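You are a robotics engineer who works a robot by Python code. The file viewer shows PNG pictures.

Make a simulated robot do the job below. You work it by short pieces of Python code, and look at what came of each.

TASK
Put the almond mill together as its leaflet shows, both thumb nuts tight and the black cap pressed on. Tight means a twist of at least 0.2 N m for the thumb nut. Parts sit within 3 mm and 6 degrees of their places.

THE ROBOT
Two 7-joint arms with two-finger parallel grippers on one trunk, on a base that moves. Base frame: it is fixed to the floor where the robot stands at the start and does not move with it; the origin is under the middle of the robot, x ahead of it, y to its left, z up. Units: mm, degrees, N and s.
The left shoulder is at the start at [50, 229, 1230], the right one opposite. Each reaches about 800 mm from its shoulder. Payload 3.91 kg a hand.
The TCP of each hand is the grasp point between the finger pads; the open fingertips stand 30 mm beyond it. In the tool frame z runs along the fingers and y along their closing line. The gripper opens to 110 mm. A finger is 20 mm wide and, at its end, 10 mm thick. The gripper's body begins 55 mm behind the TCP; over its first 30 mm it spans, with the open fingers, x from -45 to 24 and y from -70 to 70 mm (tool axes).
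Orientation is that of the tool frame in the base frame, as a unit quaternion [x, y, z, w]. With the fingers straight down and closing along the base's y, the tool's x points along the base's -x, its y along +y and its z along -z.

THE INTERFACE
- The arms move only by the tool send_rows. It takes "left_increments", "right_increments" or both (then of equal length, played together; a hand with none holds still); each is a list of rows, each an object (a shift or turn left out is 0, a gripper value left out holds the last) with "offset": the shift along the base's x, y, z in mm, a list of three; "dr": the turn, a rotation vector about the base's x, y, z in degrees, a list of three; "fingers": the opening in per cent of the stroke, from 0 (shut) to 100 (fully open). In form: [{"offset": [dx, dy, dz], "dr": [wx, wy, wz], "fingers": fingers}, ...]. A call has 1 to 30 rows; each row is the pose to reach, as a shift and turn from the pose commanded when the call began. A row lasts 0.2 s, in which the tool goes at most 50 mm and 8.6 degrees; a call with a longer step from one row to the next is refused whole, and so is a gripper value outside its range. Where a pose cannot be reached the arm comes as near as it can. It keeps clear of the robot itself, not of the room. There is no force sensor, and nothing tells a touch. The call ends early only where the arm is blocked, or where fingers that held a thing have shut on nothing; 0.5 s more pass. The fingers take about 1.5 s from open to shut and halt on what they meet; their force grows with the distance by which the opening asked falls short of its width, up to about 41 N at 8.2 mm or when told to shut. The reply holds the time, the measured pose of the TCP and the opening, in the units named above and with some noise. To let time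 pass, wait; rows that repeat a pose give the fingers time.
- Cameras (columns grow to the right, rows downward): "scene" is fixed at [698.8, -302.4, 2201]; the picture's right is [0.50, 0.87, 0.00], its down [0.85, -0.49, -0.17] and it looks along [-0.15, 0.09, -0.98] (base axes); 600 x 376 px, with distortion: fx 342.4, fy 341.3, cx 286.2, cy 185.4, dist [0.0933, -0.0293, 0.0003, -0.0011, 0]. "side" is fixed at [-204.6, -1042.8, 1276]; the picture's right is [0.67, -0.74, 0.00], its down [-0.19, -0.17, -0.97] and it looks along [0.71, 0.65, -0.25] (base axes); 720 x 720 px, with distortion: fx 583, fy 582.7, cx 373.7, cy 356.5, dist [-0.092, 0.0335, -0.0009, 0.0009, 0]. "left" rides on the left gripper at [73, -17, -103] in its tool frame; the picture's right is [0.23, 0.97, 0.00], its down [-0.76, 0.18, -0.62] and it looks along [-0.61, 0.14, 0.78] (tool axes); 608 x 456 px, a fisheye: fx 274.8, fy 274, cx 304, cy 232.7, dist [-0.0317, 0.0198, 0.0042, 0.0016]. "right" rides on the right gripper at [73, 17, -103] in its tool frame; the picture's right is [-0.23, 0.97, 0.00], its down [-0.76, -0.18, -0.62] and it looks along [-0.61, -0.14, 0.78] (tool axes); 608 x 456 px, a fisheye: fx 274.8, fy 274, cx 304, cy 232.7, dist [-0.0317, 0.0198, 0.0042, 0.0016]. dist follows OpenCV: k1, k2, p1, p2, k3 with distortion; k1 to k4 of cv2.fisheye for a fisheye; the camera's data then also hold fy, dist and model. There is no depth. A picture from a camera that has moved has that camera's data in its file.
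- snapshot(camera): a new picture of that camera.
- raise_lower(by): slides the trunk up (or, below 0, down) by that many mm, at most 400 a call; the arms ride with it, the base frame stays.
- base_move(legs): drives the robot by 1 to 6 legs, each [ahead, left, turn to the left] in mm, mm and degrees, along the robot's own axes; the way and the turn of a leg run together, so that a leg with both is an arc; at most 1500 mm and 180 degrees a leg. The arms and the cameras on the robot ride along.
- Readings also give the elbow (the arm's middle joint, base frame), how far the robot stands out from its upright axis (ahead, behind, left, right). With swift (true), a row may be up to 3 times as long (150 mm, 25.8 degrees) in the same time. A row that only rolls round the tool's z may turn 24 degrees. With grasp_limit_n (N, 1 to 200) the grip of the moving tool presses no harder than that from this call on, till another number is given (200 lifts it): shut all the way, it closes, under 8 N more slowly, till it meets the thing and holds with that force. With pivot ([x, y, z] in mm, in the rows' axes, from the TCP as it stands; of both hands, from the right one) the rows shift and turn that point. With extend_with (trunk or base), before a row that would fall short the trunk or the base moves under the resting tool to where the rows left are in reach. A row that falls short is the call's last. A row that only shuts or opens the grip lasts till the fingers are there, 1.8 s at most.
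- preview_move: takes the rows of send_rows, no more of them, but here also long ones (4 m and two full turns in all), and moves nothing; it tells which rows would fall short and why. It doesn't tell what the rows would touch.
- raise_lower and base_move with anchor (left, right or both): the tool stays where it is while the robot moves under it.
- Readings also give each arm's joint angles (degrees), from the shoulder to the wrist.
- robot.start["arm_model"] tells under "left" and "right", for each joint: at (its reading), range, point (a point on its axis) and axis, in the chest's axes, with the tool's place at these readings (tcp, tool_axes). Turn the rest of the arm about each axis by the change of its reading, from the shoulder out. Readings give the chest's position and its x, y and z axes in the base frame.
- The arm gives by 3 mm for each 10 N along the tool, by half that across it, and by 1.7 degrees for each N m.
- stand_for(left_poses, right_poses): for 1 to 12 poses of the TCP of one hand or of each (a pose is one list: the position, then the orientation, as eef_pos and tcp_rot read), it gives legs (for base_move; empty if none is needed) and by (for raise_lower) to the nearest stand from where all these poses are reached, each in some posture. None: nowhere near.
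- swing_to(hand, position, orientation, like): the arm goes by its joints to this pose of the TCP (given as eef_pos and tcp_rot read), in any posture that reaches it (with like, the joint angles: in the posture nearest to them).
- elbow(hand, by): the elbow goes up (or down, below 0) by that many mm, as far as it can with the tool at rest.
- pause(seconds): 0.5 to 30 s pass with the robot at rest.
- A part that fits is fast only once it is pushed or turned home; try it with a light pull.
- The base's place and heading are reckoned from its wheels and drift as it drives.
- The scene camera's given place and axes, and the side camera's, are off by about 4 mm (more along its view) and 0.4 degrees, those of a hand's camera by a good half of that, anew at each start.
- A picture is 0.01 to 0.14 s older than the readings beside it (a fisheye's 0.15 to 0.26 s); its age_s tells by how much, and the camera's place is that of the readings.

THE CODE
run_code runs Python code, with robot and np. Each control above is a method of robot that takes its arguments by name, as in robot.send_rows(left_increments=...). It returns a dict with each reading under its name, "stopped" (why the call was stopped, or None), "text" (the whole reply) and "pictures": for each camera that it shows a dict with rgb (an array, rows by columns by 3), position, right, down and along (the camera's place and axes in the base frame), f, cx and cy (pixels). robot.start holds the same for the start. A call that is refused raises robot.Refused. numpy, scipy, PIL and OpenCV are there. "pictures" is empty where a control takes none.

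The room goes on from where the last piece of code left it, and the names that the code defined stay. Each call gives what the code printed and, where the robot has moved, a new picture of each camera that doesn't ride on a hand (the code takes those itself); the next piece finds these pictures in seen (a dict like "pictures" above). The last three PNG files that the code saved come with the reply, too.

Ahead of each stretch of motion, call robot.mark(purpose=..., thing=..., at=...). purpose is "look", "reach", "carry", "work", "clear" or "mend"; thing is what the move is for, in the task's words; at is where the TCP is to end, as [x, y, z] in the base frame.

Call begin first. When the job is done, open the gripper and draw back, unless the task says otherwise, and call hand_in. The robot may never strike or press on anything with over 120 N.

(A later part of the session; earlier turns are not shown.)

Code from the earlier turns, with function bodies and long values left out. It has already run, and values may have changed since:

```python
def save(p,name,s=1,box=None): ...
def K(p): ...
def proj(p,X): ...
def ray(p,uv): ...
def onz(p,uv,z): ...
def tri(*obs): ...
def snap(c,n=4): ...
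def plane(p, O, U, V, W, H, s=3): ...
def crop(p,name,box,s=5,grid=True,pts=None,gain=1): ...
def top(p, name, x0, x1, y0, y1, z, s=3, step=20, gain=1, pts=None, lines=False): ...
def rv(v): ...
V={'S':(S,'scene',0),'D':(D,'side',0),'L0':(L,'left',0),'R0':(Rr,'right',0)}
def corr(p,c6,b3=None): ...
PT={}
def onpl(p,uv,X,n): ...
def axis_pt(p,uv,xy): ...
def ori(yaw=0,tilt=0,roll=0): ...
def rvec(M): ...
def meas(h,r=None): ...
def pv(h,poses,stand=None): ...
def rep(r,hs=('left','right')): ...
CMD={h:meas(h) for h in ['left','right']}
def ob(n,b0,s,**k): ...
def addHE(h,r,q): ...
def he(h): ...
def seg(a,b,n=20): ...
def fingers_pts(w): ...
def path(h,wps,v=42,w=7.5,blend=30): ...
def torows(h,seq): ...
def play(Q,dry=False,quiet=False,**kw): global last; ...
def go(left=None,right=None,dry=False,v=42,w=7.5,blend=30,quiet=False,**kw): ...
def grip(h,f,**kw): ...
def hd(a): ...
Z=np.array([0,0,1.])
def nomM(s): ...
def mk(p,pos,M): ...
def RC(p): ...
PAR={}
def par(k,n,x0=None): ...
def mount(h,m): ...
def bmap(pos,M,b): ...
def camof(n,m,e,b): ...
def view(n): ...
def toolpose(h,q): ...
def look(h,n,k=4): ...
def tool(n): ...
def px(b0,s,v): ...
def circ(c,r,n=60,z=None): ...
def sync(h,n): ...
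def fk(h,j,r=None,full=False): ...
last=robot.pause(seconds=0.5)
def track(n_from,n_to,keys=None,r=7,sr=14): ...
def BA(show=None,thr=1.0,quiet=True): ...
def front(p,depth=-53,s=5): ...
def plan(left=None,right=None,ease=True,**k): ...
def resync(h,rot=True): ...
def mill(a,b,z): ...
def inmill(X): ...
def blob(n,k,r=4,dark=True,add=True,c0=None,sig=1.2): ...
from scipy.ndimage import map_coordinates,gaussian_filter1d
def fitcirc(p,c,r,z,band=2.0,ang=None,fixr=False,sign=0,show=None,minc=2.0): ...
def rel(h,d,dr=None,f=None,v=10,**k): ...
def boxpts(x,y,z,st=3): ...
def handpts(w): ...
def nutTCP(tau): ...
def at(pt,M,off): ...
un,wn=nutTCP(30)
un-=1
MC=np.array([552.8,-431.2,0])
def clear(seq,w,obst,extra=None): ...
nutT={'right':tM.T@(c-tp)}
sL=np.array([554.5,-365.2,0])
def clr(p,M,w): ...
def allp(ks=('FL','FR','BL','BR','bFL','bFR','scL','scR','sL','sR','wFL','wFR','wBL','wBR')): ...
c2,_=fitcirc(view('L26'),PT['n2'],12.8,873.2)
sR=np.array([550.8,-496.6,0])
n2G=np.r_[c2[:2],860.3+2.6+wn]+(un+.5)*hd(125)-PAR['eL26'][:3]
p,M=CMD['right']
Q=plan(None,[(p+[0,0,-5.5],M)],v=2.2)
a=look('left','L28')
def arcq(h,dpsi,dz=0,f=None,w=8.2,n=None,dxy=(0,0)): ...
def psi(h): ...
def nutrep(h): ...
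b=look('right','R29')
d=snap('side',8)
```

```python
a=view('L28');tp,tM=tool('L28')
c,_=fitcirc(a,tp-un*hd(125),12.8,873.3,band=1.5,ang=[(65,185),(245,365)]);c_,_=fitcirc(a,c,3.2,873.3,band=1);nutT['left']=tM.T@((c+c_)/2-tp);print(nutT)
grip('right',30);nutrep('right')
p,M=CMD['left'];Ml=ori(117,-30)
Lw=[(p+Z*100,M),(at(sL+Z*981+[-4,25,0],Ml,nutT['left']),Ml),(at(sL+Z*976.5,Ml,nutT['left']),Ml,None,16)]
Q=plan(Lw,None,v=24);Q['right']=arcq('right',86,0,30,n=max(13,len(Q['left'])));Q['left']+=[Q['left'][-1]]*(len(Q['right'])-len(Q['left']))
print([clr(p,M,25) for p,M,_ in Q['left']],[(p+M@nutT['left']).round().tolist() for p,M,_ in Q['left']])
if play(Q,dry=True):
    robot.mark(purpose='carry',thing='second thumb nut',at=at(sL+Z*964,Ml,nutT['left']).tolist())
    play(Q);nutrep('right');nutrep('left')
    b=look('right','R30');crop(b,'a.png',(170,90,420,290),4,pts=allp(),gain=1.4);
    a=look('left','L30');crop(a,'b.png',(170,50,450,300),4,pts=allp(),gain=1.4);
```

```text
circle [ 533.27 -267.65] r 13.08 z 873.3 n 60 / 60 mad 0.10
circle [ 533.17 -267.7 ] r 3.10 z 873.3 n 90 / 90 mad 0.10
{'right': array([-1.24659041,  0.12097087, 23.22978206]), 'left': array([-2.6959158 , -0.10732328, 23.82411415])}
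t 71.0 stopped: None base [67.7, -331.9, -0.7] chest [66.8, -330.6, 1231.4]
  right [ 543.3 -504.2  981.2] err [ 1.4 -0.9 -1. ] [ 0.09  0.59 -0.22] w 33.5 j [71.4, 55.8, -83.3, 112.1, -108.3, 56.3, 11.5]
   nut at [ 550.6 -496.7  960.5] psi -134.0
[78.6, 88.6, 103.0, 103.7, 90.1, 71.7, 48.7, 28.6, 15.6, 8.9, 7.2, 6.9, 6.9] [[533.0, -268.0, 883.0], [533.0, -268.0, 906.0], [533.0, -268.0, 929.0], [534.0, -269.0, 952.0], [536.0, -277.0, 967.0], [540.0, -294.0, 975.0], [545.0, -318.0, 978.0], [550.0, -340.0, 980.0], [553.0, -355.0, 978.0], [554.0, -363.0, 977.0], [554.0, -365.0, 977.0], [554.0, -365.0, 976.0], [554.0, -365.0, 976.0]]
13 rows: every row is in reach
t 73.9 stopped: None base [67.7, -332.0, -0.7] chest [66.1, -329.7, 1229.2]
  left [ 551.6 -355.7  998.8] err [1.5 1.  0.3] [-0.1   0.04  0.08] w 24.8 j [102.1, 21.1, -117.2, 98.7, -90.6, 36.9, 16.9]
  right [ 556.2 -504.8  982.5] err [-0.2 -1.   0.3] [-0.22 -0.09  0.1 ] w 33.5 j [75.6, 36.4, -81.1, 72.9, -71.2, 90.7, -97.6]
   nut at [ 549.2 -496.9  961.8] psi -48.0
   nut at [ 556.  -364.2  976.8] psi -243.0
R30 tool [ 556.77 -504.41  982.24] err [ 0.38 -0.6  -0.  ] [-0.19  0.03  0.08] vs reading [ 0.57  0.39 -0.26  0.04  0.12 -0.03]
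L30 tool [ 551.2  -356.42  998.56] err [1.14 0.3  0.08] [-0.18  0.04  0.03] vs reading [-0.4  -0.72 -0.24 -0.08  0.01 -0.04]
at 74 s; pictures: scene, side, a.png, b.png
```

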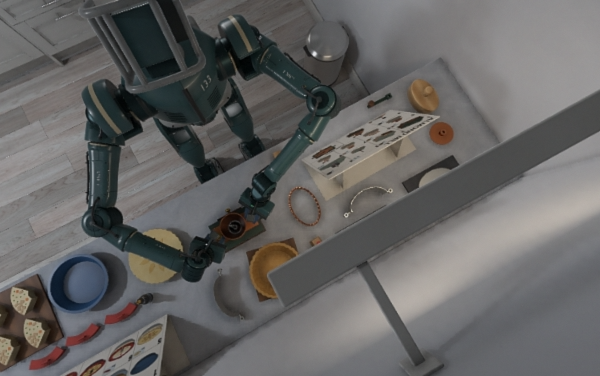

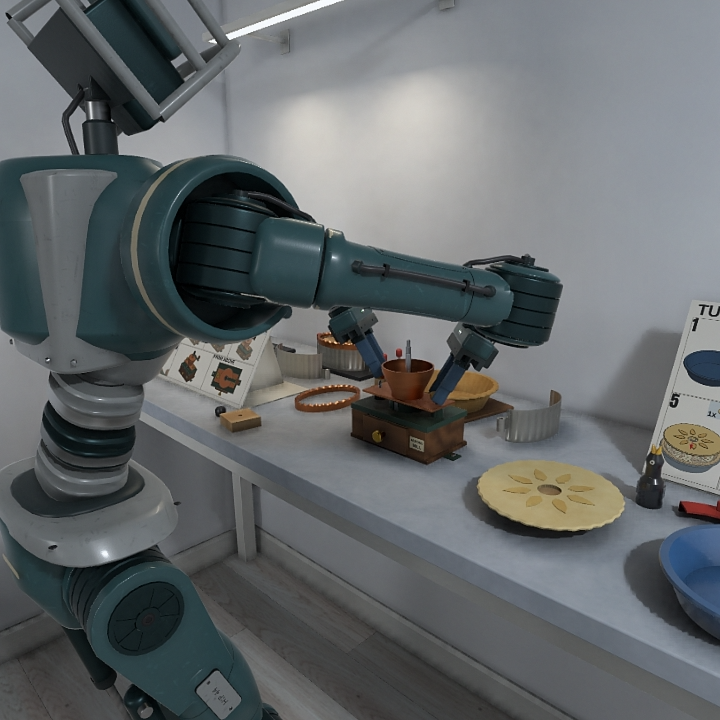

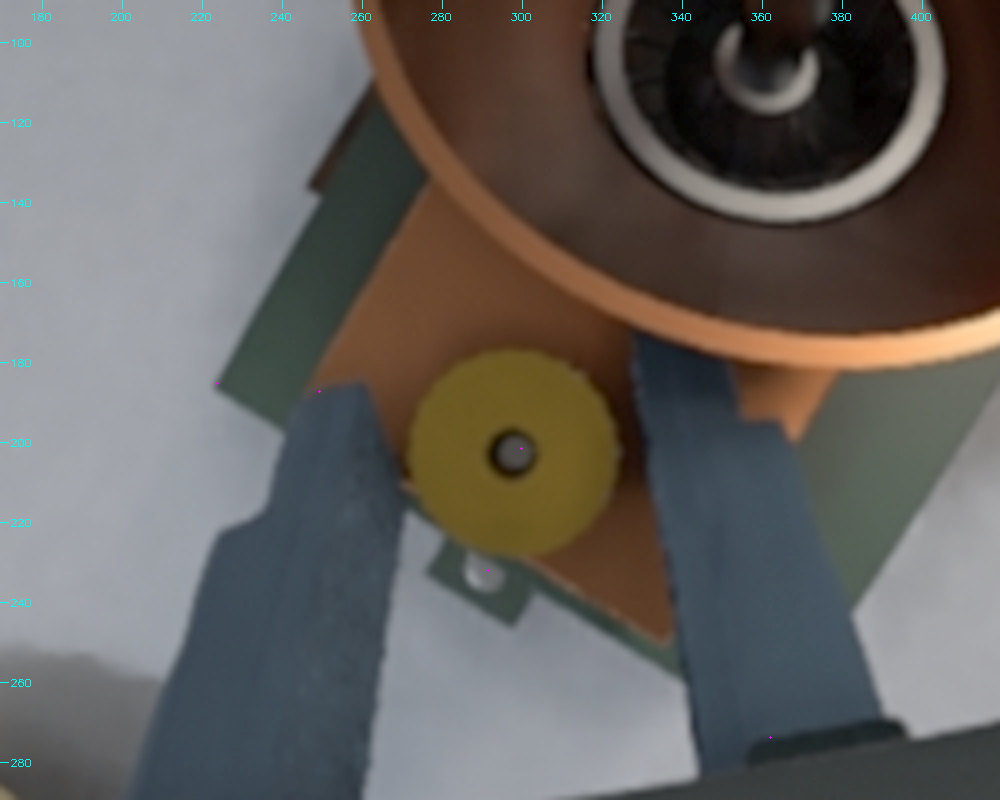

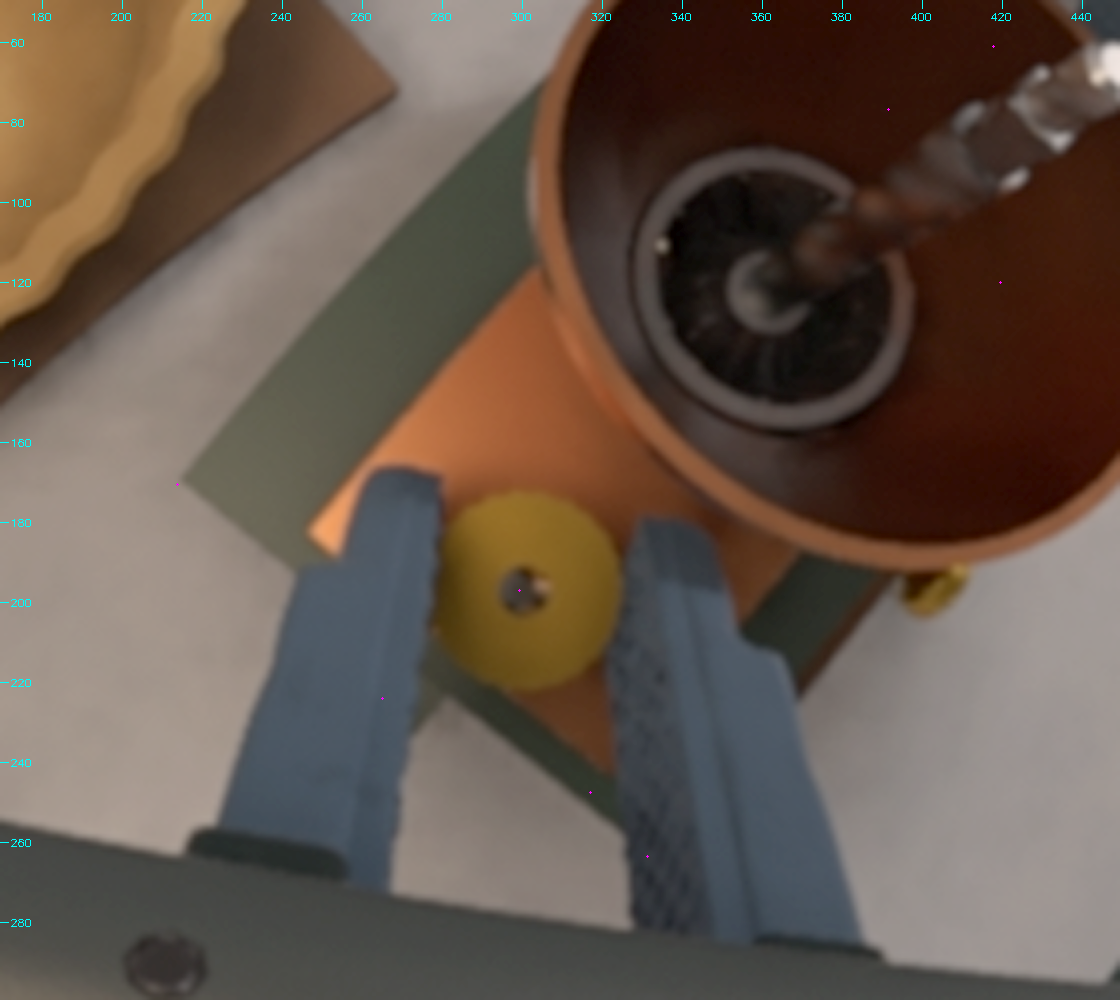

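```python
a=view('L30');tp,tM=tool('L30');X=tp+tM@nutT['left']
c,_=fitcirc(a,X,3.2,X[2],band=1);fitcirc(a,X,13,X[2],band=1.5,ang=[(57,177),(237,357)])
r1,_=fitcirc(a,MC,46.2,1001.3,band=1.5,ang=[(100,190)]);r2,_=fitcirc(a,MC,24.6,951.5,band=1.2)
st=onz(a,px((170,50),4,(521,590)),960.1);bl=onz(a,px((170,50),4,(180,481)),924.3)-PT['BL']
print(st,bl,r1[:2]-[552.25,-431],r2[:2]-[552.47,-430.56])
top(a,'a.png',544,566,-376,-354,960,36,2,1.6,lines=True);
```

```text
circle [ 555.58 -364.9 ] r 3.21 z 976.6 n 76 / 90 mad 0.10
circle [ 555.54 -365.  ] r 13.15 z 976.6 n 60 / 60 mad 0.10
circle [ 552.29 -431.42] r 46.24 z 1001.3 n 23 / 23 mad 0.09
circle [ 551.88 -432.63] r 24.37 z 951.5 n 85 / 90 mad 0.09
[ 554.28036491 -365.48206429  960.1       ] [-0.20768468 -0.73594174 -0.06515991] [ 0.03519775 -0.41623592] [-0.59301509 -2.07420562]
at 74 s; pictures: a.png
```

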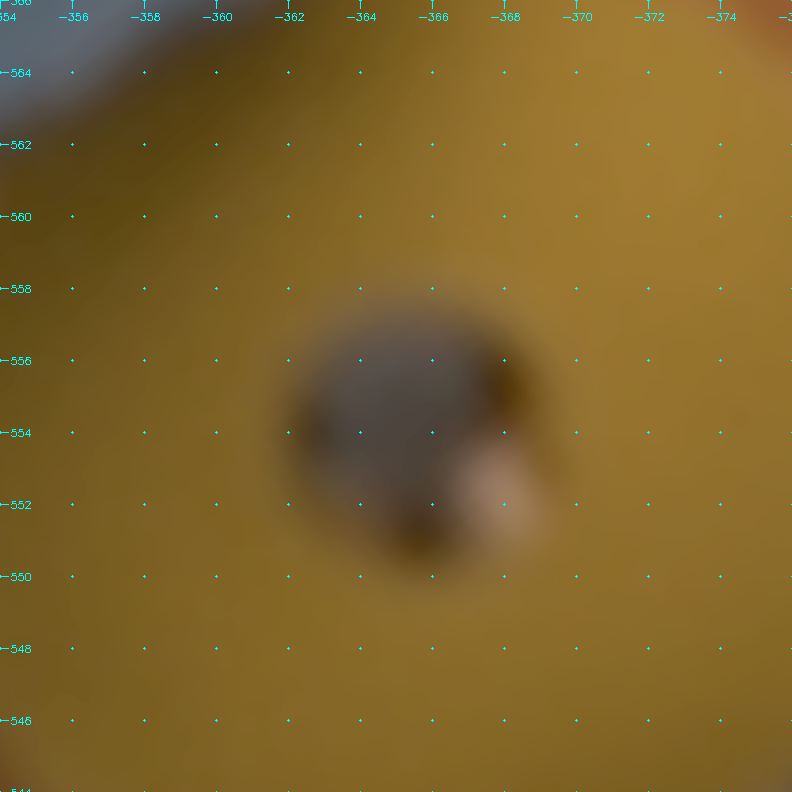

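```python
p,M=CMD['left'];e0=meas('left')[0][2]-p[2]
pr,Mr_=CMD['right']
go(left=[(p+[-1.15,-.65,-1.2],M),(p+[-1.15,-.65,-8],M)],right=[(pr+[.9,-.3,0],Mr_)],v=2.5,blend=0)
if meas('left')[0][2]-CMD['left'][0][2]-e0<2:
    p,M=CMD['left'];Q=plan([(p+[0,0,-5.3],M)],None,v=2.2);Q['right']=[CMD['right']+(0,)]*len(Q['left'])
    play(Q,grasp_limit_n=24)
nutrep('left');nutrep('right')
b=look('right','R31');crop(b,'a.png',(220,130,400,280),5,pts=allp(),gain=1.4);
a=look('left','L31');crop(a,'b.png',(220,130,400,280),5,pts=allp(),gain=1.4);
```

```text
t 75.4 stopped: None base [67.7, -332.0, -0.7] chest [66.0, -329.8, 1229.2]
  left [ 549.4 -355.6  992.5] err [0.5 1.8 2. ] [-0.07 -0.12  0.12] w 24.8 j [101.3, 20.8, -117.7, 98.6, -92.0, 36.2, 17.8]
  right [ 557.  -505.2  982.9] err [-0.3 -1.1  0.7] [-0.22  0.07 -0.13] w 33.5 j [75.6, 36.3, -81.1, 72.7, -71.3, 90.8, -97.6]
t 77.4 stopped: None base [67.7, -332.0, -0.7] chest [65.6, -330.2, 1229.3]
  left [ 549.3 -356.3  986.7] err [0.4 1.1 1.5] [-0.1   0.04  0.08] w 24.8 j [100.7, 20.7, -118.0, 98.5, -92.6, 35.7, 18.0]
  right [ 558.3 -505.2  983.5] err [ 1.  -1.1  1.3] [-0.3  0.1 -0. ] w 24.9 j [75.6, 36.2, -81.1, 72.3, -71.3, 90.9, -97.8]
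   nut at [ 553.7 -364.8  964.7] psi -243.0
   nut at [ 551.3 -497.3  962.8] psi -48.0
R31 tool [ 558.53 -506.17  982.88] err [ 1.24 -2.07  0.64] [-0.31  0.03 -0.  ] vs reading [ 0.23 -0.97 -0.62 -0.02 -0.06  0.  ]
L31 tool [ 549.72 -357.41  987.02] err [ 0.82 -0.05  1.84] [-0.22 -0.06  0.05] vs reading [ 0.42 -1.11  0.32 -0.12 -0.09 -0.02]
at 77 s; pictures: scene, side, a.png, b.png
```

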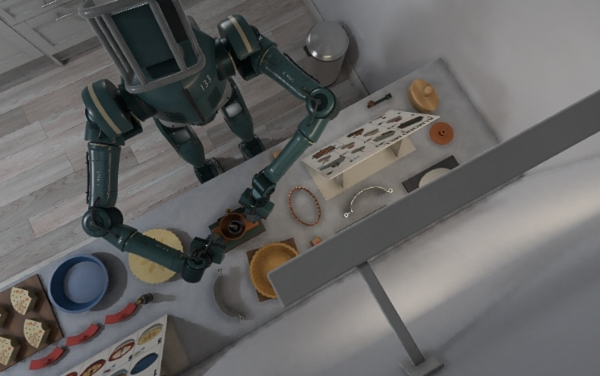

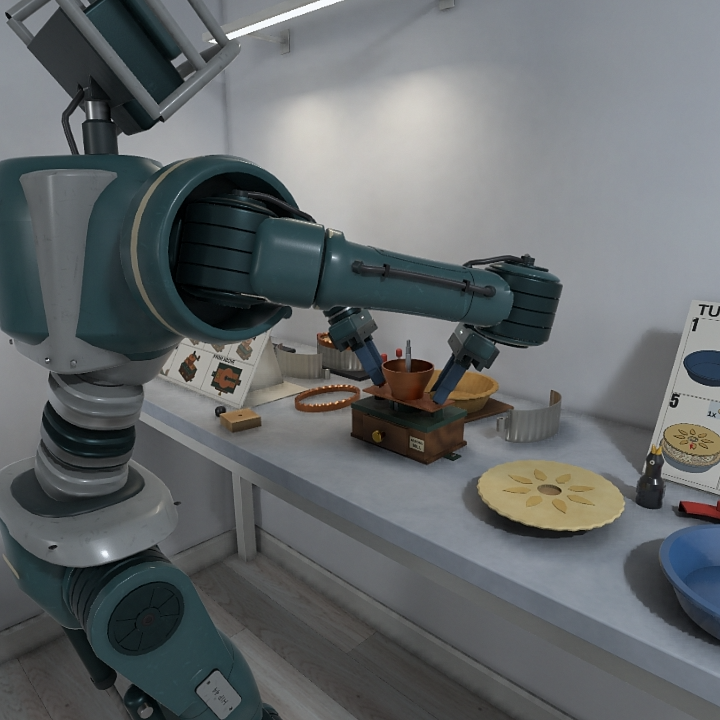

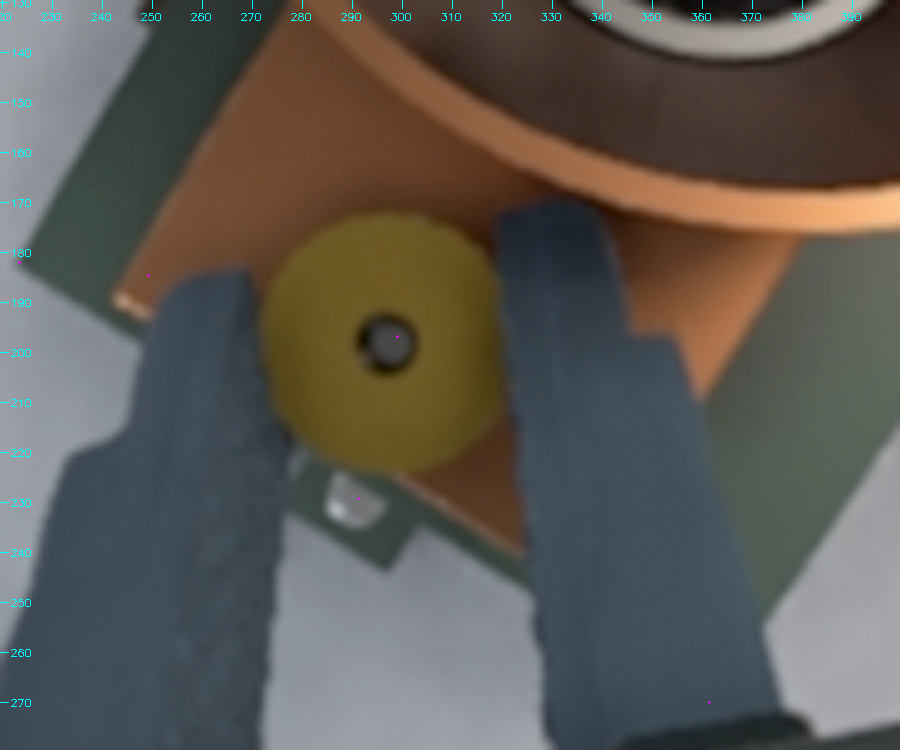

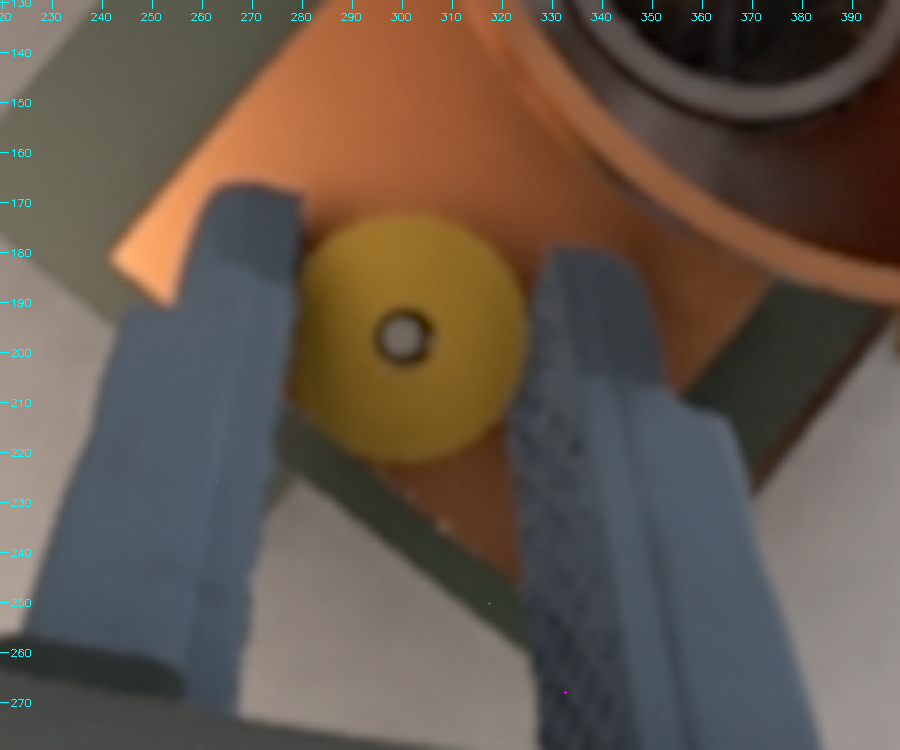

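```python
TURN={'right':72,'left':0}
def err(h):
    p,M=meas(h);return np.r_[p-CMD[h][0],rvec(M@CMD[h][1].T)]
def stroke(ang,dz,hs=('left','right')):
    n=max(len(arcq(h,-ang[h])) for h in hs);Q={h:arcq(h,-ang[h],dz[h],n=n) for h in hs}
    assert play(Q,dry=True)
    e0={h:err(h) for h in hs}
    play(Q,quiet=True)
    for h in hs:
        TURN[h]+=ang[h];p,M=meas(h);print(h,'turned',TURN[h],'start',e0[h].round(2),'end',err(h).round(2),'w',last[h+'_gripper_width'],'nut',(p+M@nutT[h]).round(1),'j7',last[h+'_joint angles'][4:])
def release(hs=('left','right'),f=30):
    e0={h:err(h) for h in hs}
    play({h:[CMD[h]+(f,)] for h in hs},quiet=True)
    for h in hs:
        p,M=meas(h);print(h,'  springback',(err(h)-e0[h]).round(2),'free nut',(p+M@nutT[h]).round(1),'j7',last[h+'_joint angles'][4:])
def back(ang,hs=('left','right'),dz=None,dxy=None,force=24):
    n=max(len(arcq(h,ang[h])) for h in hs)
    play({h:arcq(h,ang[h],dz[h] if dz else 0,n=n,dxy=dxy[h] if dxy else (0,0)) for h in hs},quiet=True)
    e0={h:err(h) for h in hs}
    play({h:[CMD[h]+(0,)] for h in hs},quiet=True,grasp_limit_n=force)
    for h in hs:
        p,M=meas(h);print(h,'  regrip shift',(err(h)-e0[h]).round(2),'w',last[h+'_gripper_width'],'nut',(p+M@nutT[h]).round(1))
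def nutpics(tag):
    a=look('left','L'+tag);b=look('right','R'+tag)
    save(np.hstack([crop(a,None,(235,140,375,260),5,gain=1.4),crop(b,None,(235,140,375,260),5,gain=1.4)]),'a.png')
    V['D'+tag]=(snap('side',8),'side',0);crop(view('D'+tag),'b.png',(355,355,475,420),10,gain=1.4)
robot.mark(purpose='work',thing='both thumb nuts',at=at(sL+Z*961,ori(45,-30),nutT['left']).tolist())
stroke({'left':72,'right':86},{'left':-1.5,'right':-.6})
release()
nutpics('32')
```

```text
13 rows: every row is in reach
left turned 72 start [ 0.39  1.07  1.52 -0.1   0.04  0.08] end [0.65 0.9  3.32 0.12 0.2  0.26] w 24.8 nut [ 554.  -364.9  965. ] j7 [-59.9, 78.6, -89.1]
right turned 158 start [ 1.01 -1.09  1.26 -0.3   0.1  -0.  ] end [-0.57 -1.89  0.76 -0.03  0.15 -0.06] w 24.5 nut [ 549.7 -498.   961.7] j7 [-108.4, 55.9, 11.7]
left   springback [ 0.5  1.2 -3.   0.   0.   0. ] free nut [ 554.5 -363.7  962. ] j7 [-60.0, 78.5, -89.3]
right   springback [ 1.2  -0.2   0.4   0.03  0.01 -0.1 ] free nut [ 550.9 -498.2  962.1] j7 [-108.4, 55.8, 11.7]
L32 tool [ 562.11 -357.23  982.87] err [ 2.06  1.78 -0.81] [0.03 0.16 0.15] vs reading [ 0.91 -0.33 -1.13 -0.08 -0.04 -0.11]
R32 tool [ 542.01 -504.88  981.36] err [-0.77 -1.27 -0.28] [ 0.01  0.26 -0.01] vs reading [-1.39  0.82 -1.44  0.01  0.1   0.15]
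at 81 s; pictures: scene, side, a.png, b.png
```

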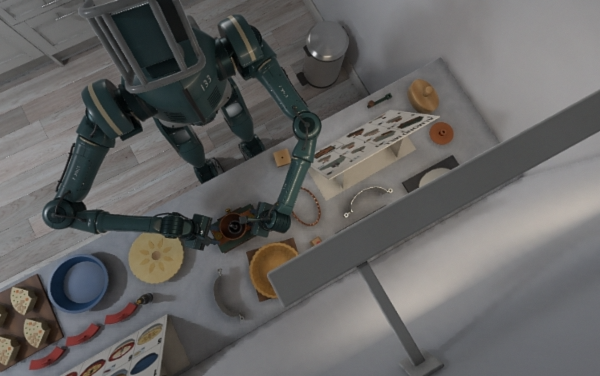

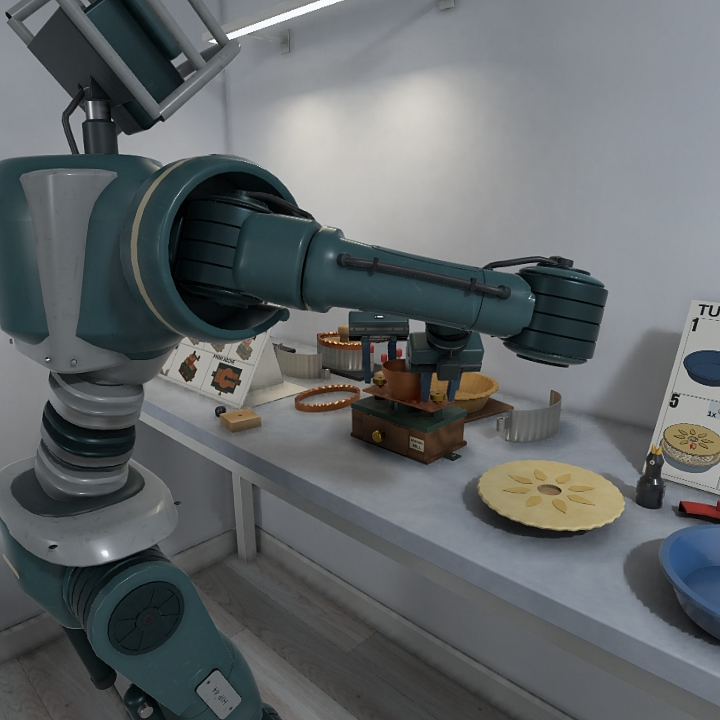

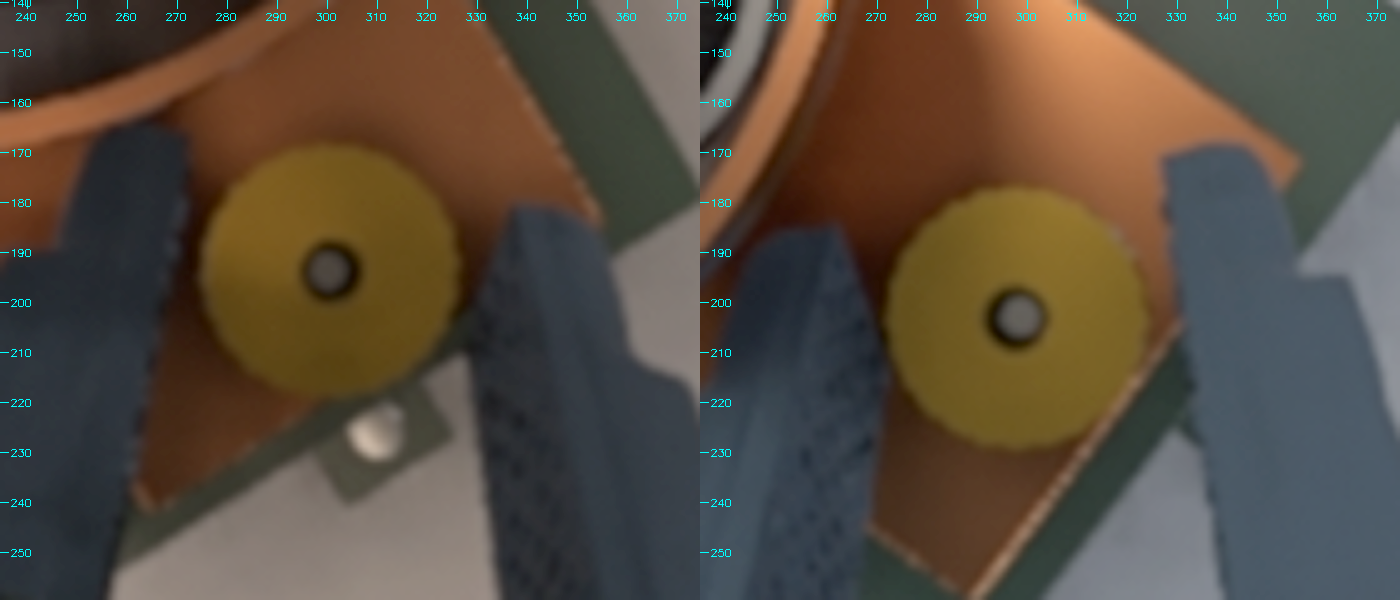

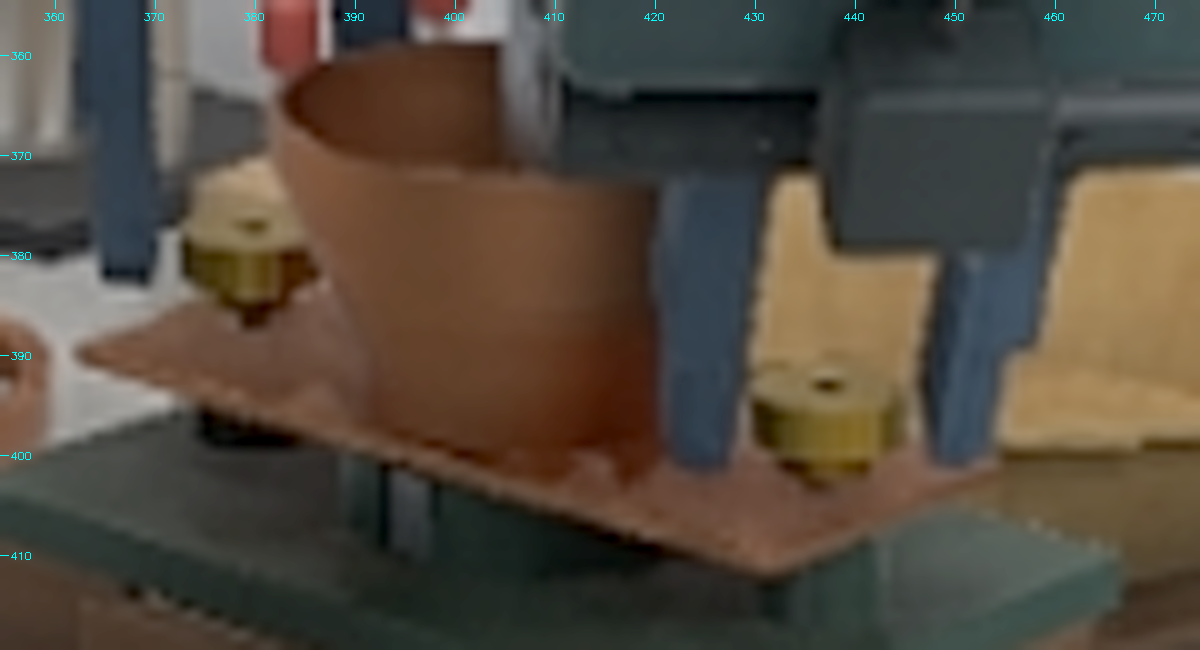

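```python
def holez(n):
    p=view(n);G=p['rgb'].astype(float).sum(2);o=[]
    for s_ in (sL,sR):
        c=proj(p,s_+Z*963)[0];best=None
        u=np.arange(-1,1.01,.05);v=np.arange(-2,2.01,.02);U,Vv=np.meshgrid(c[0]+u,c[1]+v)
        g=lambda du,dv:map_coordinates(G,[Vv+dv,U+du],order=3)
        R_=(g(0,0)*2+g(.7,0)+g(-.7,0))/4-(g(3,0)+g(-3,0))/2
        i=np.unravel_index(R_.argmin(),R_.shape);o.append((round(float(Vv[i]),2),float(axis_pt(p,(U[i],Vv[i]),s_[:2])[1])))
    print(n,'nut tops (row, z): left',o[0],'right',o[1])
V['D29']=(d,'side',0);holez('D29');holez('D32')
A86={'left':86,'right':86}
back(A86,dxy={'left':(0,-.6),'right':(0,0)},dz={'left':0,'right':-.3})
stroke(A86,{'left':-.6,'right':-.5});release();nutpics('33');holez('D33')
```

```text
D29 nut tops (row, z): left (380.28, 959.2) right (393.02, 964.8)
D32 nut tops (row, z): left (377.18, 965.1) right (393.1, 964.7)
left   regrip shift [-0.3  -0.3   0.   -0.05  0.18  0.44] w 24.7 nut [ 554.2 -366.5  963.4]
right   regrip shift [-0.3  0.   0.2  0.   0.   0. ] w 25.0 nut [ 551.1 -496.9  962.2]
13 rows: every row is in reach
left turned 158 start [ 0.81 -0.11  1.72  0.04  0.04  0.06] end [0.75 0.6  1.42 0.05 0.29 0.15] w 24.7 nut [ 554.  -365.8  962.5] j7 [-58.3, 78.1, -89.8]
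right turned 244 start [ 0.81 -0.79  1.56 -0.17  0.04  0.07] end [-0.07 -1.49  0.56 -0.28  0.29  0.14] w 25.0 nut [ 550.1 -497.6  960.6] j7 [-107.9, 55.1, 11.7]
left   springback [ 0.9   2.5   0.4   0.07 -0.24 -0.12] free nut [ 555.  -363.3  962.9] j7 [-58.6, 77.8, -89.7]
right   springback [ 0.2   1.    0.1   0.17 -0.05 -0.09] free nut [ 550.3 -496.6  960.8] j7 [-108.0, 55.1, 11.9]
L33 tool [ 561.3  -357.32  983.64] err [1.25 2.29 0.56] [ 0.22  0.1  -0.02] vs reading [-0.4  -0.82 -1.26  0.1   0.05 -0.05]
R33 tool [ 541.35 -503.44  981.48] err [-1.42  0.17  0.64] [-0.08  0.32  0.18] vs reading [-1.55  0.66 -0.02  0.02  0.08  0.13]
D33 nut tops (row, z): left (377.52, 964.4) right (393.24, 964.5)
at 88 s; pictures: scene, side, a.png, b.png
```

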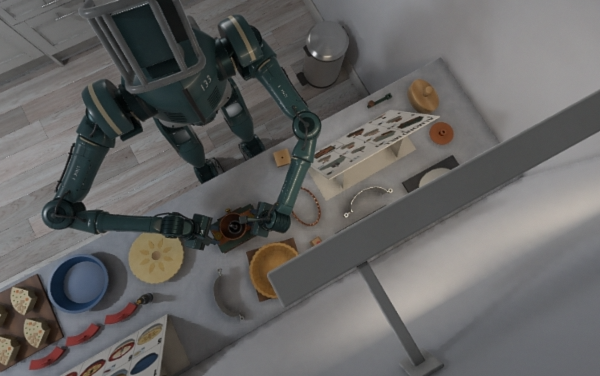

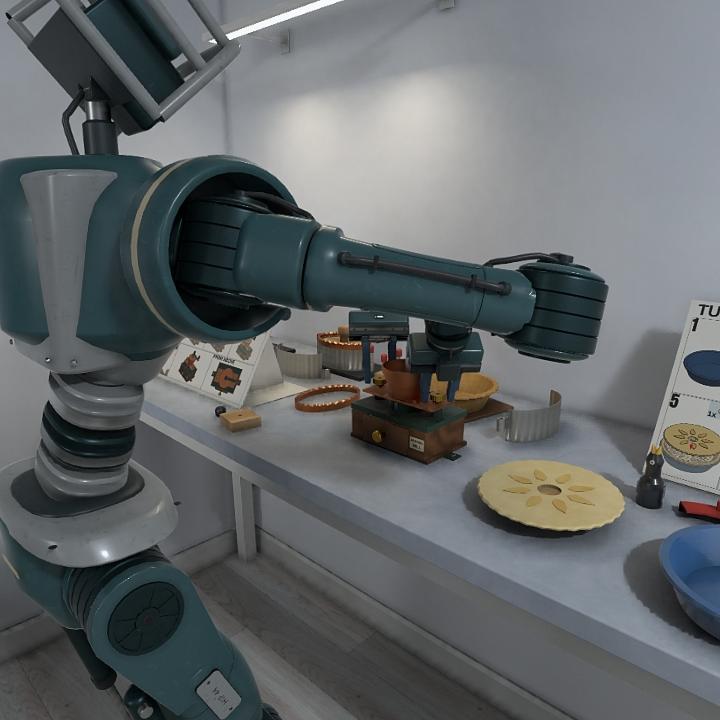

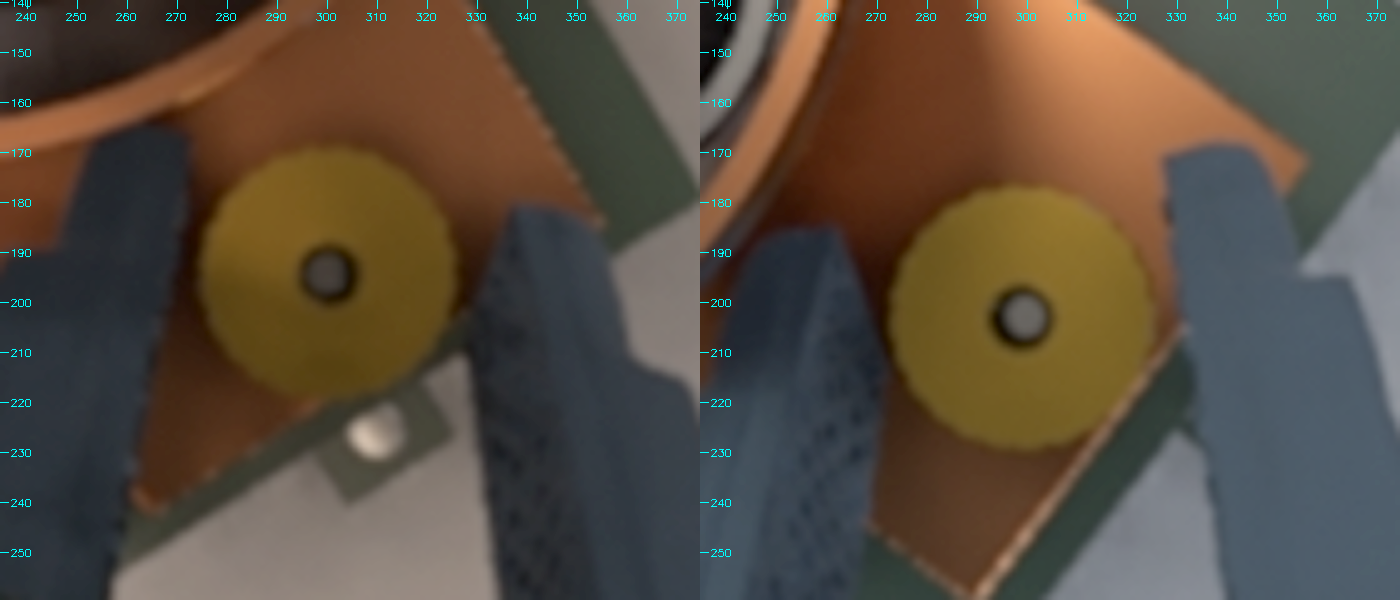

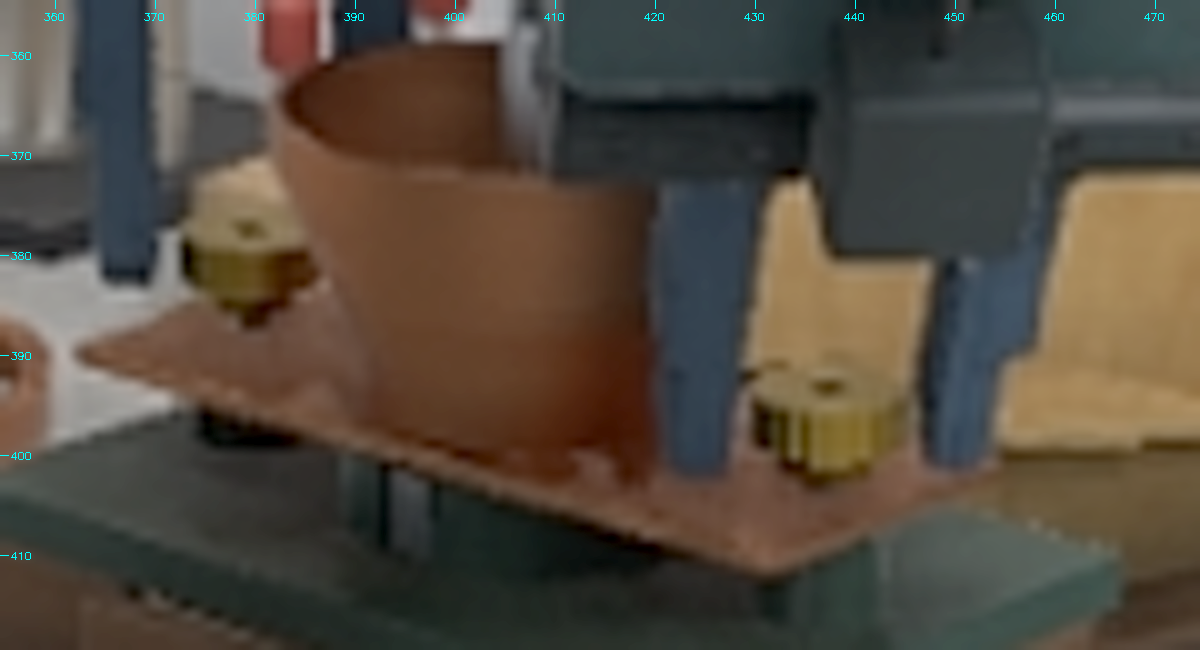

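```python
k_=34
def cycle(hs=('left','right'),force=24):
    global k_
    dzb={h:(0 if CMD[h][0][2]>981.3 else .35) for h in hs}
    back(A86,hs,dz=dzb,force=force)
    stroke(A86,{h:-.35 for h in hs},hs);e={h:err(h) for h in hs}
    release(hs);nutpics(str(k_));holez('D%d'%k_);k_+=1
    return {h:float(e[h][5]-err(h)[5]) for h in hs}
for i in range(3):
    tw=cycle();print(tw)
    if max(tw.values())>.3: break
```

```text
left   regrip shift [-1.2   2.    0.3   0.12  0.19 -0.13] w 24.8 nut [ 553.7 -363.8  961.8]
right   regrip shift [-0.1 -0.4 -0.1  0.   0.   0. ] w 24.8 nut [ 550.5 -497.9  959.8]
13 rows: every row is in reach
left turned 244 start [0.41 2.59 0.72 0.27 0.22 0.01] end [ 1.25  1.8   0.37  0.33  0.1  -0.07] w 24.3 nut [ 554.6 -364.5  961.1] j7 [-57.5, 77.6, -90.2]
right turned 330 start [ 0.11 -1.69 -0.59 -0.44 -0.23  0.  ] end [-0.67 -1.99 -0.34 -0.07  0.4  -0.28] w 24.8 nut [ 549.5 -498.1  959.8] j7 [-107.6, 54.5, 12.3]
left   springback [-0.1 -0.2  0.1  0.   0.   0. ] free nut [ 554.5 -364.7  961.2] j7 [-57.5, 77.6, -90.2]
right   springback [ 0.4   0.8   0.3  -0.03 -0.01  0.1 ] free nut [ 549.9 -497.3  960.1] j7 [-107.6, 54.6, 12.5]
L34 tool [ 561.43 -359.17  983.33] err [1.38 0.43 0.6 ] [ 0.19  0.15 -0.17] vs reading [ 0.23 -1.17  0.13 -0.15  0.05 -0.09]
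R34 tool [ 542.95 -503.68  981.27] err [ 0.18 -0.07  0.43] [-0.06  0.56 -0.11] vs reading [0.45 1.12 0.47 0.05 0.16 0.08]
D34 nut tops (row, z): left (377.8, 963.9) right (393.46, 964.1)
{'left': 0.0, 'right': -0.10188792540589234}
left   regrip shift [ 2.6  -0.5   1.3   0.14  0.58 -0.04] w 24.5 nut [ 554.4 -364.8  962.7]
right   regrip shift [ 0.  -0.1  0.   0.   0.   0. ] w 25.1 nut [ 551.4 -498.3  959.9]
13 rows: every row is in reach
left turned 330 start [1.11 1.49 2.07 0.29 0.33 0.1 ] end [0.55 1.8  1.62 0.04 0.02 0.16] w 24.6 nut [ 553.9 -364.7  962. ] j7 [-57.6, 77.3, -90.1]
right turned 416 start [ 1.01 -2.19 -0.49 -0.28 -0.27 -0.3 ] end [-0.87 -1.29  1.46 -0.25  0.45 -0.2 ] w 25.1 nut [ 549.3 -497.5  961.5] j7 [-107.8, 53.8, 13.0]
left   springback [ 0.   -0.4  -0.1   0.16  0.03 -0.3 ] free nut [ 553.9 -365.   961.9] j7 [-57.7, 77.4, -90.2]
right   springback [ 2.1   0.6  -0.3   0.1  -0.23  0.02] free nut [ 551.5 -496.8  961.3] j7 [-107.7, 53.7, 12.8]
L35 tool [ 560.18 -358.12  982.92] err [0.13 1.48 0.54] [ 0.16  0.13 -0.15] vs reading [-0.42  0.08 -0.98 -0.04  0.08 -0.  ]
R35 tool [ 542.69 -503.96  981.94] err [-0.08 -0.36  1.1 ] [ 0.08  0.18 -0.13] vs reading [-1.31  0.34 -0.06  0.23 -0.04  0.05]
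D35 nut tops (row, z): left (377.92, 963.7) right (393.86, 963.4)
{'left': 0.3016548777888952, 'right': -0.020068934694539686}
at 104 s; pictures: scene, side, a.png, b.png
```

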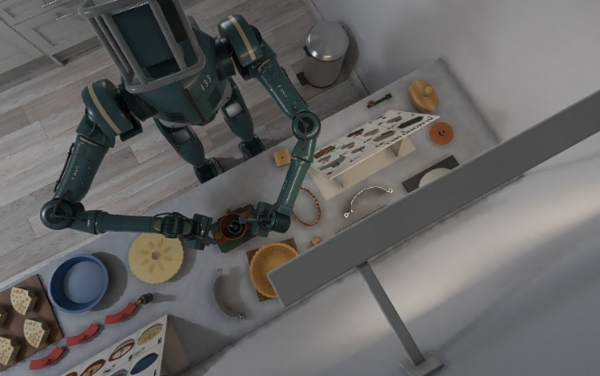

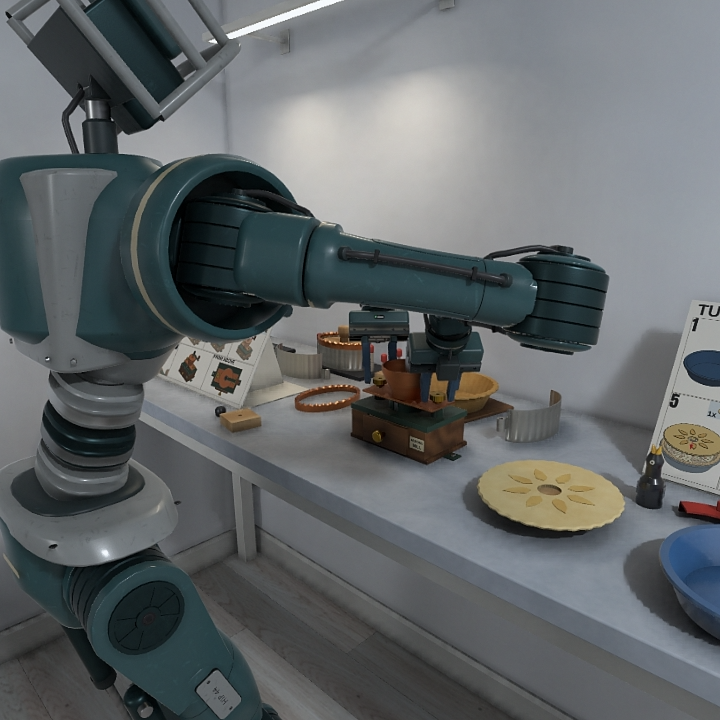

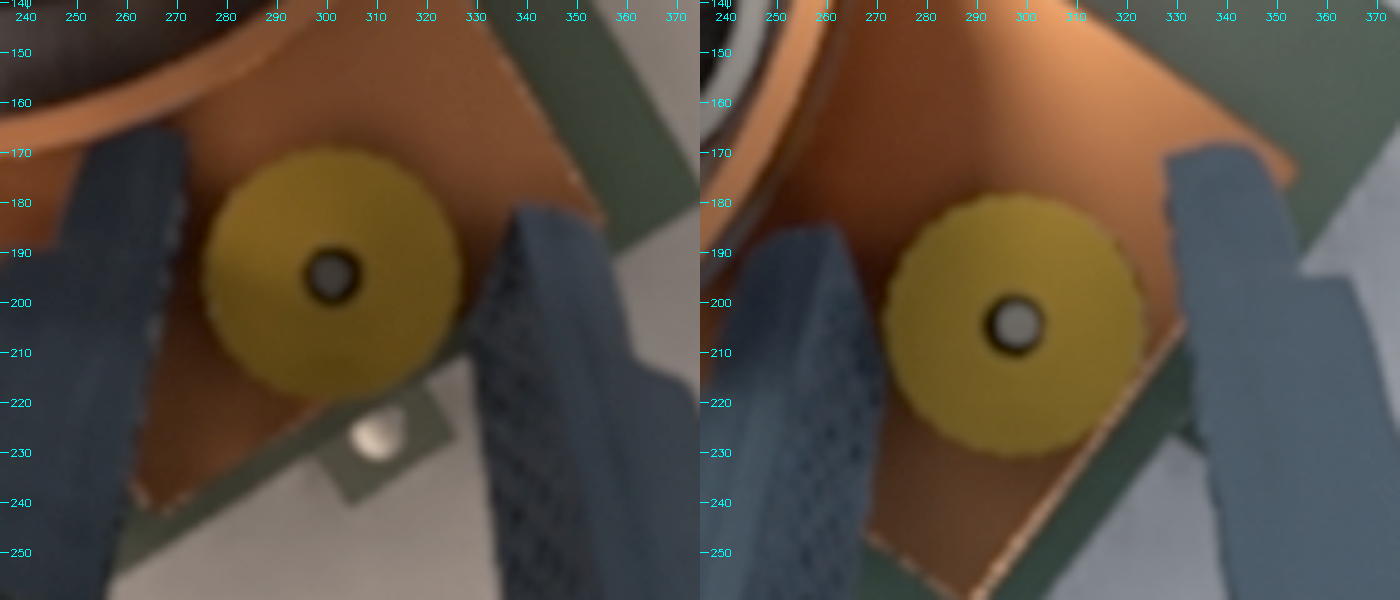

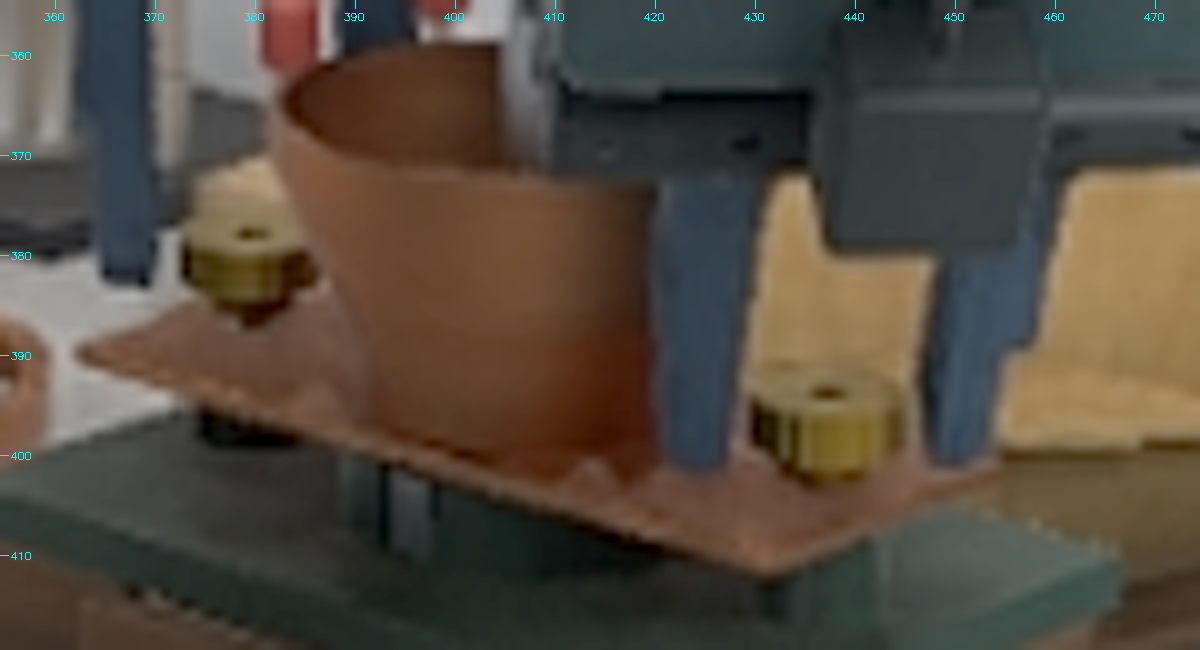

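```python
for i in range(4):
    tw=cycle();print(tw)
    if max(tw.values())>.4: break
```

```text
left   regrip shift [-0.4 -0.4  0.   0.   0.   0. ] w 24.8 nut [ 554.5 -364.6  962.4]
right   regrip shift [-0.2  -0.4   0.   -0.09  0.01  0.17] w 24.8 nut [ 552.1 -497.8  962. ]
13 rows: every row is in reach
left turned 416 start [ 1.11  1.89  2.02  0.02 -0.07 -0.03] end [-1.45  0.6   2.17 -0.01  0.15  0.19] w 24.2 nut [ 551.9 -365.9  962.2] j7 [-57.5, 77.4, -90.0]
right turned 502 start [ 1.91 -1.59  1.51 -0.31  0.19  0.28] end [-0.37 -1.69 -0.34  0.03  0.29 -0.02] w 24.8 nut [ 549.8 -497.8  959.8] j7 [-106.6, 52.1, 13.1]
left   springback [ 2.    1.6  -0.6  -0.07 -0.03  0.13] free nut [ 553.9 -364.3  961.6] j7 [-57.5, 77.5, -90.1]
right   springback [0.6 0.1 0.6 0.  0.  0. ] free nut [ 550.4 -497.7  960.4] j7 [-106.6, 52.1, 13.0]
L36 tool [ 561.5  -358.61  983.26] err [1.45 0.99 1.23] [-0.05  0.34  0.19] vs reading [ 0.9  -1.21 -0.34  0.04  0.22 -0.13]
R36 tool [ 543.5  -504.63  981.55] err [ 0.73 -1.02  0.71] [ 0.1   0.22 -0.09] vs reading [ 0.5   0.57  0.45  0.08 -0.08 -0.07]
D36 nut tops (row, z): left (377.96, 963.6) right (393.92, 963.3)
{'left': -0.12958336285386596, 'right': 0.0}
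left   regrip shift [-0.5  -0.3   0.   -0.07  0.03 -0.13] w 24.8 nut [ 553.3 -363.9  961.4]
right   regrip shift [0.1 0.  0.1 0.  0.  0. ] w 24.9 nut [ 549.6 -497.4  960.4]
13 rows: every row is in reach
left turned 502 start [ 0.01  2.59  1.37 -0.03  0.08 -0.07] end [ 0.65  0.7   1.02  0.13  0.14 -0.26] w 24.8 nut [ 553.9 -365.7  960.7] j7 [-57.5, 77.7, -90.5]
right turned 588 start [-0.69 -1.19 -0.09 -0.3   0.1  -0.  ] end [-0.27 -0.59  0.26  0.01  0.53  0.13] w 24.9 nut [ 549.8 -496.6  960.3] j7 [-106.2, 51.9, 12.6]
left   springback [ 0.9   1.7   0.    0.14 -0.03  0.46] free nut [ 554.9 -364.   960.7] j7 [-57.8, 77.4, -90.1]
right   springback [ 1.7  -1.6   0.4   0.01 -0.24 -0.15] free nut [ 551.6 -498.3  960.8] j7 [-106.2, 51.9, 12.5]
L37 tool [ 561.61 -357.62  981.63] err [ 1.56  1.98 -0.05] [0.17 0.21 0.07] vs reading [ 0.01 -0.42 -1.07 -0.1   0.1  -0.13]
R37 tool [ 543.23 -504.97  980.71] err [ 0.46 -1.36 -0.13] [0.08 0.38 0.16] vs reading [-0.97  0.83 -0.79  0.06  0.09  0.18]
D37 nut tops (row, z): left (378.0, 963.5) right (393.98, 963.2)
{'left': -0.4627108047212511, 'right': 0.15255443195310436}
left   regrip shift [-1.8   0.8  -1.9  -0.03  0.13 -0.14] w 24.7 nut [ 553.1 -364.4  961.1]
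right   regrip shift [-0.2  -0.2   0.   -0.16 -0.08  0.06] w 24.5 nut [ 550.8 -497.7  961.6]
13 rows: every row is in reach
left turned 588 start [-0.19  2.09  1.42  0.04  0.17 -0.18] end [ 0.75  2.    1.07  0.31  0.09 -0.17] w 24.7 nut [ 554.  -364.3  960.4] j7 [-57.9, 77.5, -90.1]
right turned 674 start [ 0.51 -1.49  1.11 -0.33 -0.04  0.13] end [ 0.73 -0.49  1.56 -0.18  0.21 -0.08] w 24.4 nut [ 551.  -496.6  961.7] j7 [-106.4, 51.3, 13.4]
left   springback [ 0.    0.    0.   -0.03 -0.13  0.14] free nut [ 554.1 -364.3  960.4] j7 [-57.9, 77.4, -89.9]
right   springback [ 1.2   0.6  -0.4   0.07  0.03  0.13] free nut [ 552.1 -496.   961.3] j7 [-106.5, 51.2, 13.4]
L38 tool [ 561.14 -359.08  982.03] err [1.1  0.52 0.7 ] [0.19 0.16 0.02] vs reading [ 0.34 -1.48 -0.37 -0.08  0.2   0.06]
R38 tool [ 542.44 -503.67  981.47] err [-0.33 -0.06  0.63] [0.02 0.29 0.05] vs reading [-2.26 -0.17 -0.53  0.12  0.05 -0.01]
D38 nut tops (row, z): left (378.02, 963.5) right (394.0, 963.1)
{'left': -0.14102343810175122, 'right': -0.12943712606357038}
left   regrip shift [-0.5  -0.8  -0.4  -0.13  0.06  0.07] w 25.1 nut [ 554.3 -365.4  960.6]
right   regrip shift [-0.2  -0.5   0.   -0.07  0.03  0.13] w 24.4 nut [ 550.6 -497.6  962.3]
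13 rows: every row is in reach
left turned 674 start [ 1.01  0.99  1.27  0.12  0.13 -0.05] end [ 0.65  1.5   0.82  0.06  0.11 -0.13] w 25.1 nut [ 553.9 -364.9  959.8] j7 [-57.7, 77.5, -90.4]
right turned 760 start [ 0.31 -1.39  1.81 -0.44  0.04  0.01] end [-0.87 -2.39  1.06  0.05  0.31 -0.12] w 24.4 nut [ 549.3 -498.5  961.2] j7 [-106.0, 50.6, 13.7]
left   springback [0.7 1.3 0.7 0.  0.  0. ] free nut [ 554.6 -363.6  960.5] j7 [-57.8, 77.6, -90.4]
right   springback [ 2.6   1.3   0.2  -0.11 -0.02 -0.07] free nut [ 551.9 -497.2  961.4] j7 [-105.9, 50.6, 13.6]
L39 tool [ 561.03 -358.91  982.19] err [0.98 0.69 1.21] [ 0.07  0.17 -0.29] vs reading [-0.37 -2.11 -0.31  0.02  0.06 -0.16]
R39 tool [ 542.9  -504.44  981.8 ] err [ 0.12 -0.83  0.96] [ 0.01  0.36 -0.07] vs reading [-1.6   0.26 -0.3   0.07  0.06  0.13]
D39 nut tops (row, z): left (378.1, 963.3) right (394.1, 962.9)
{'left': 0.0, 'right': 0.07076898143806991}
at 134 s; pictures: scene, side, a.png, b.png
```

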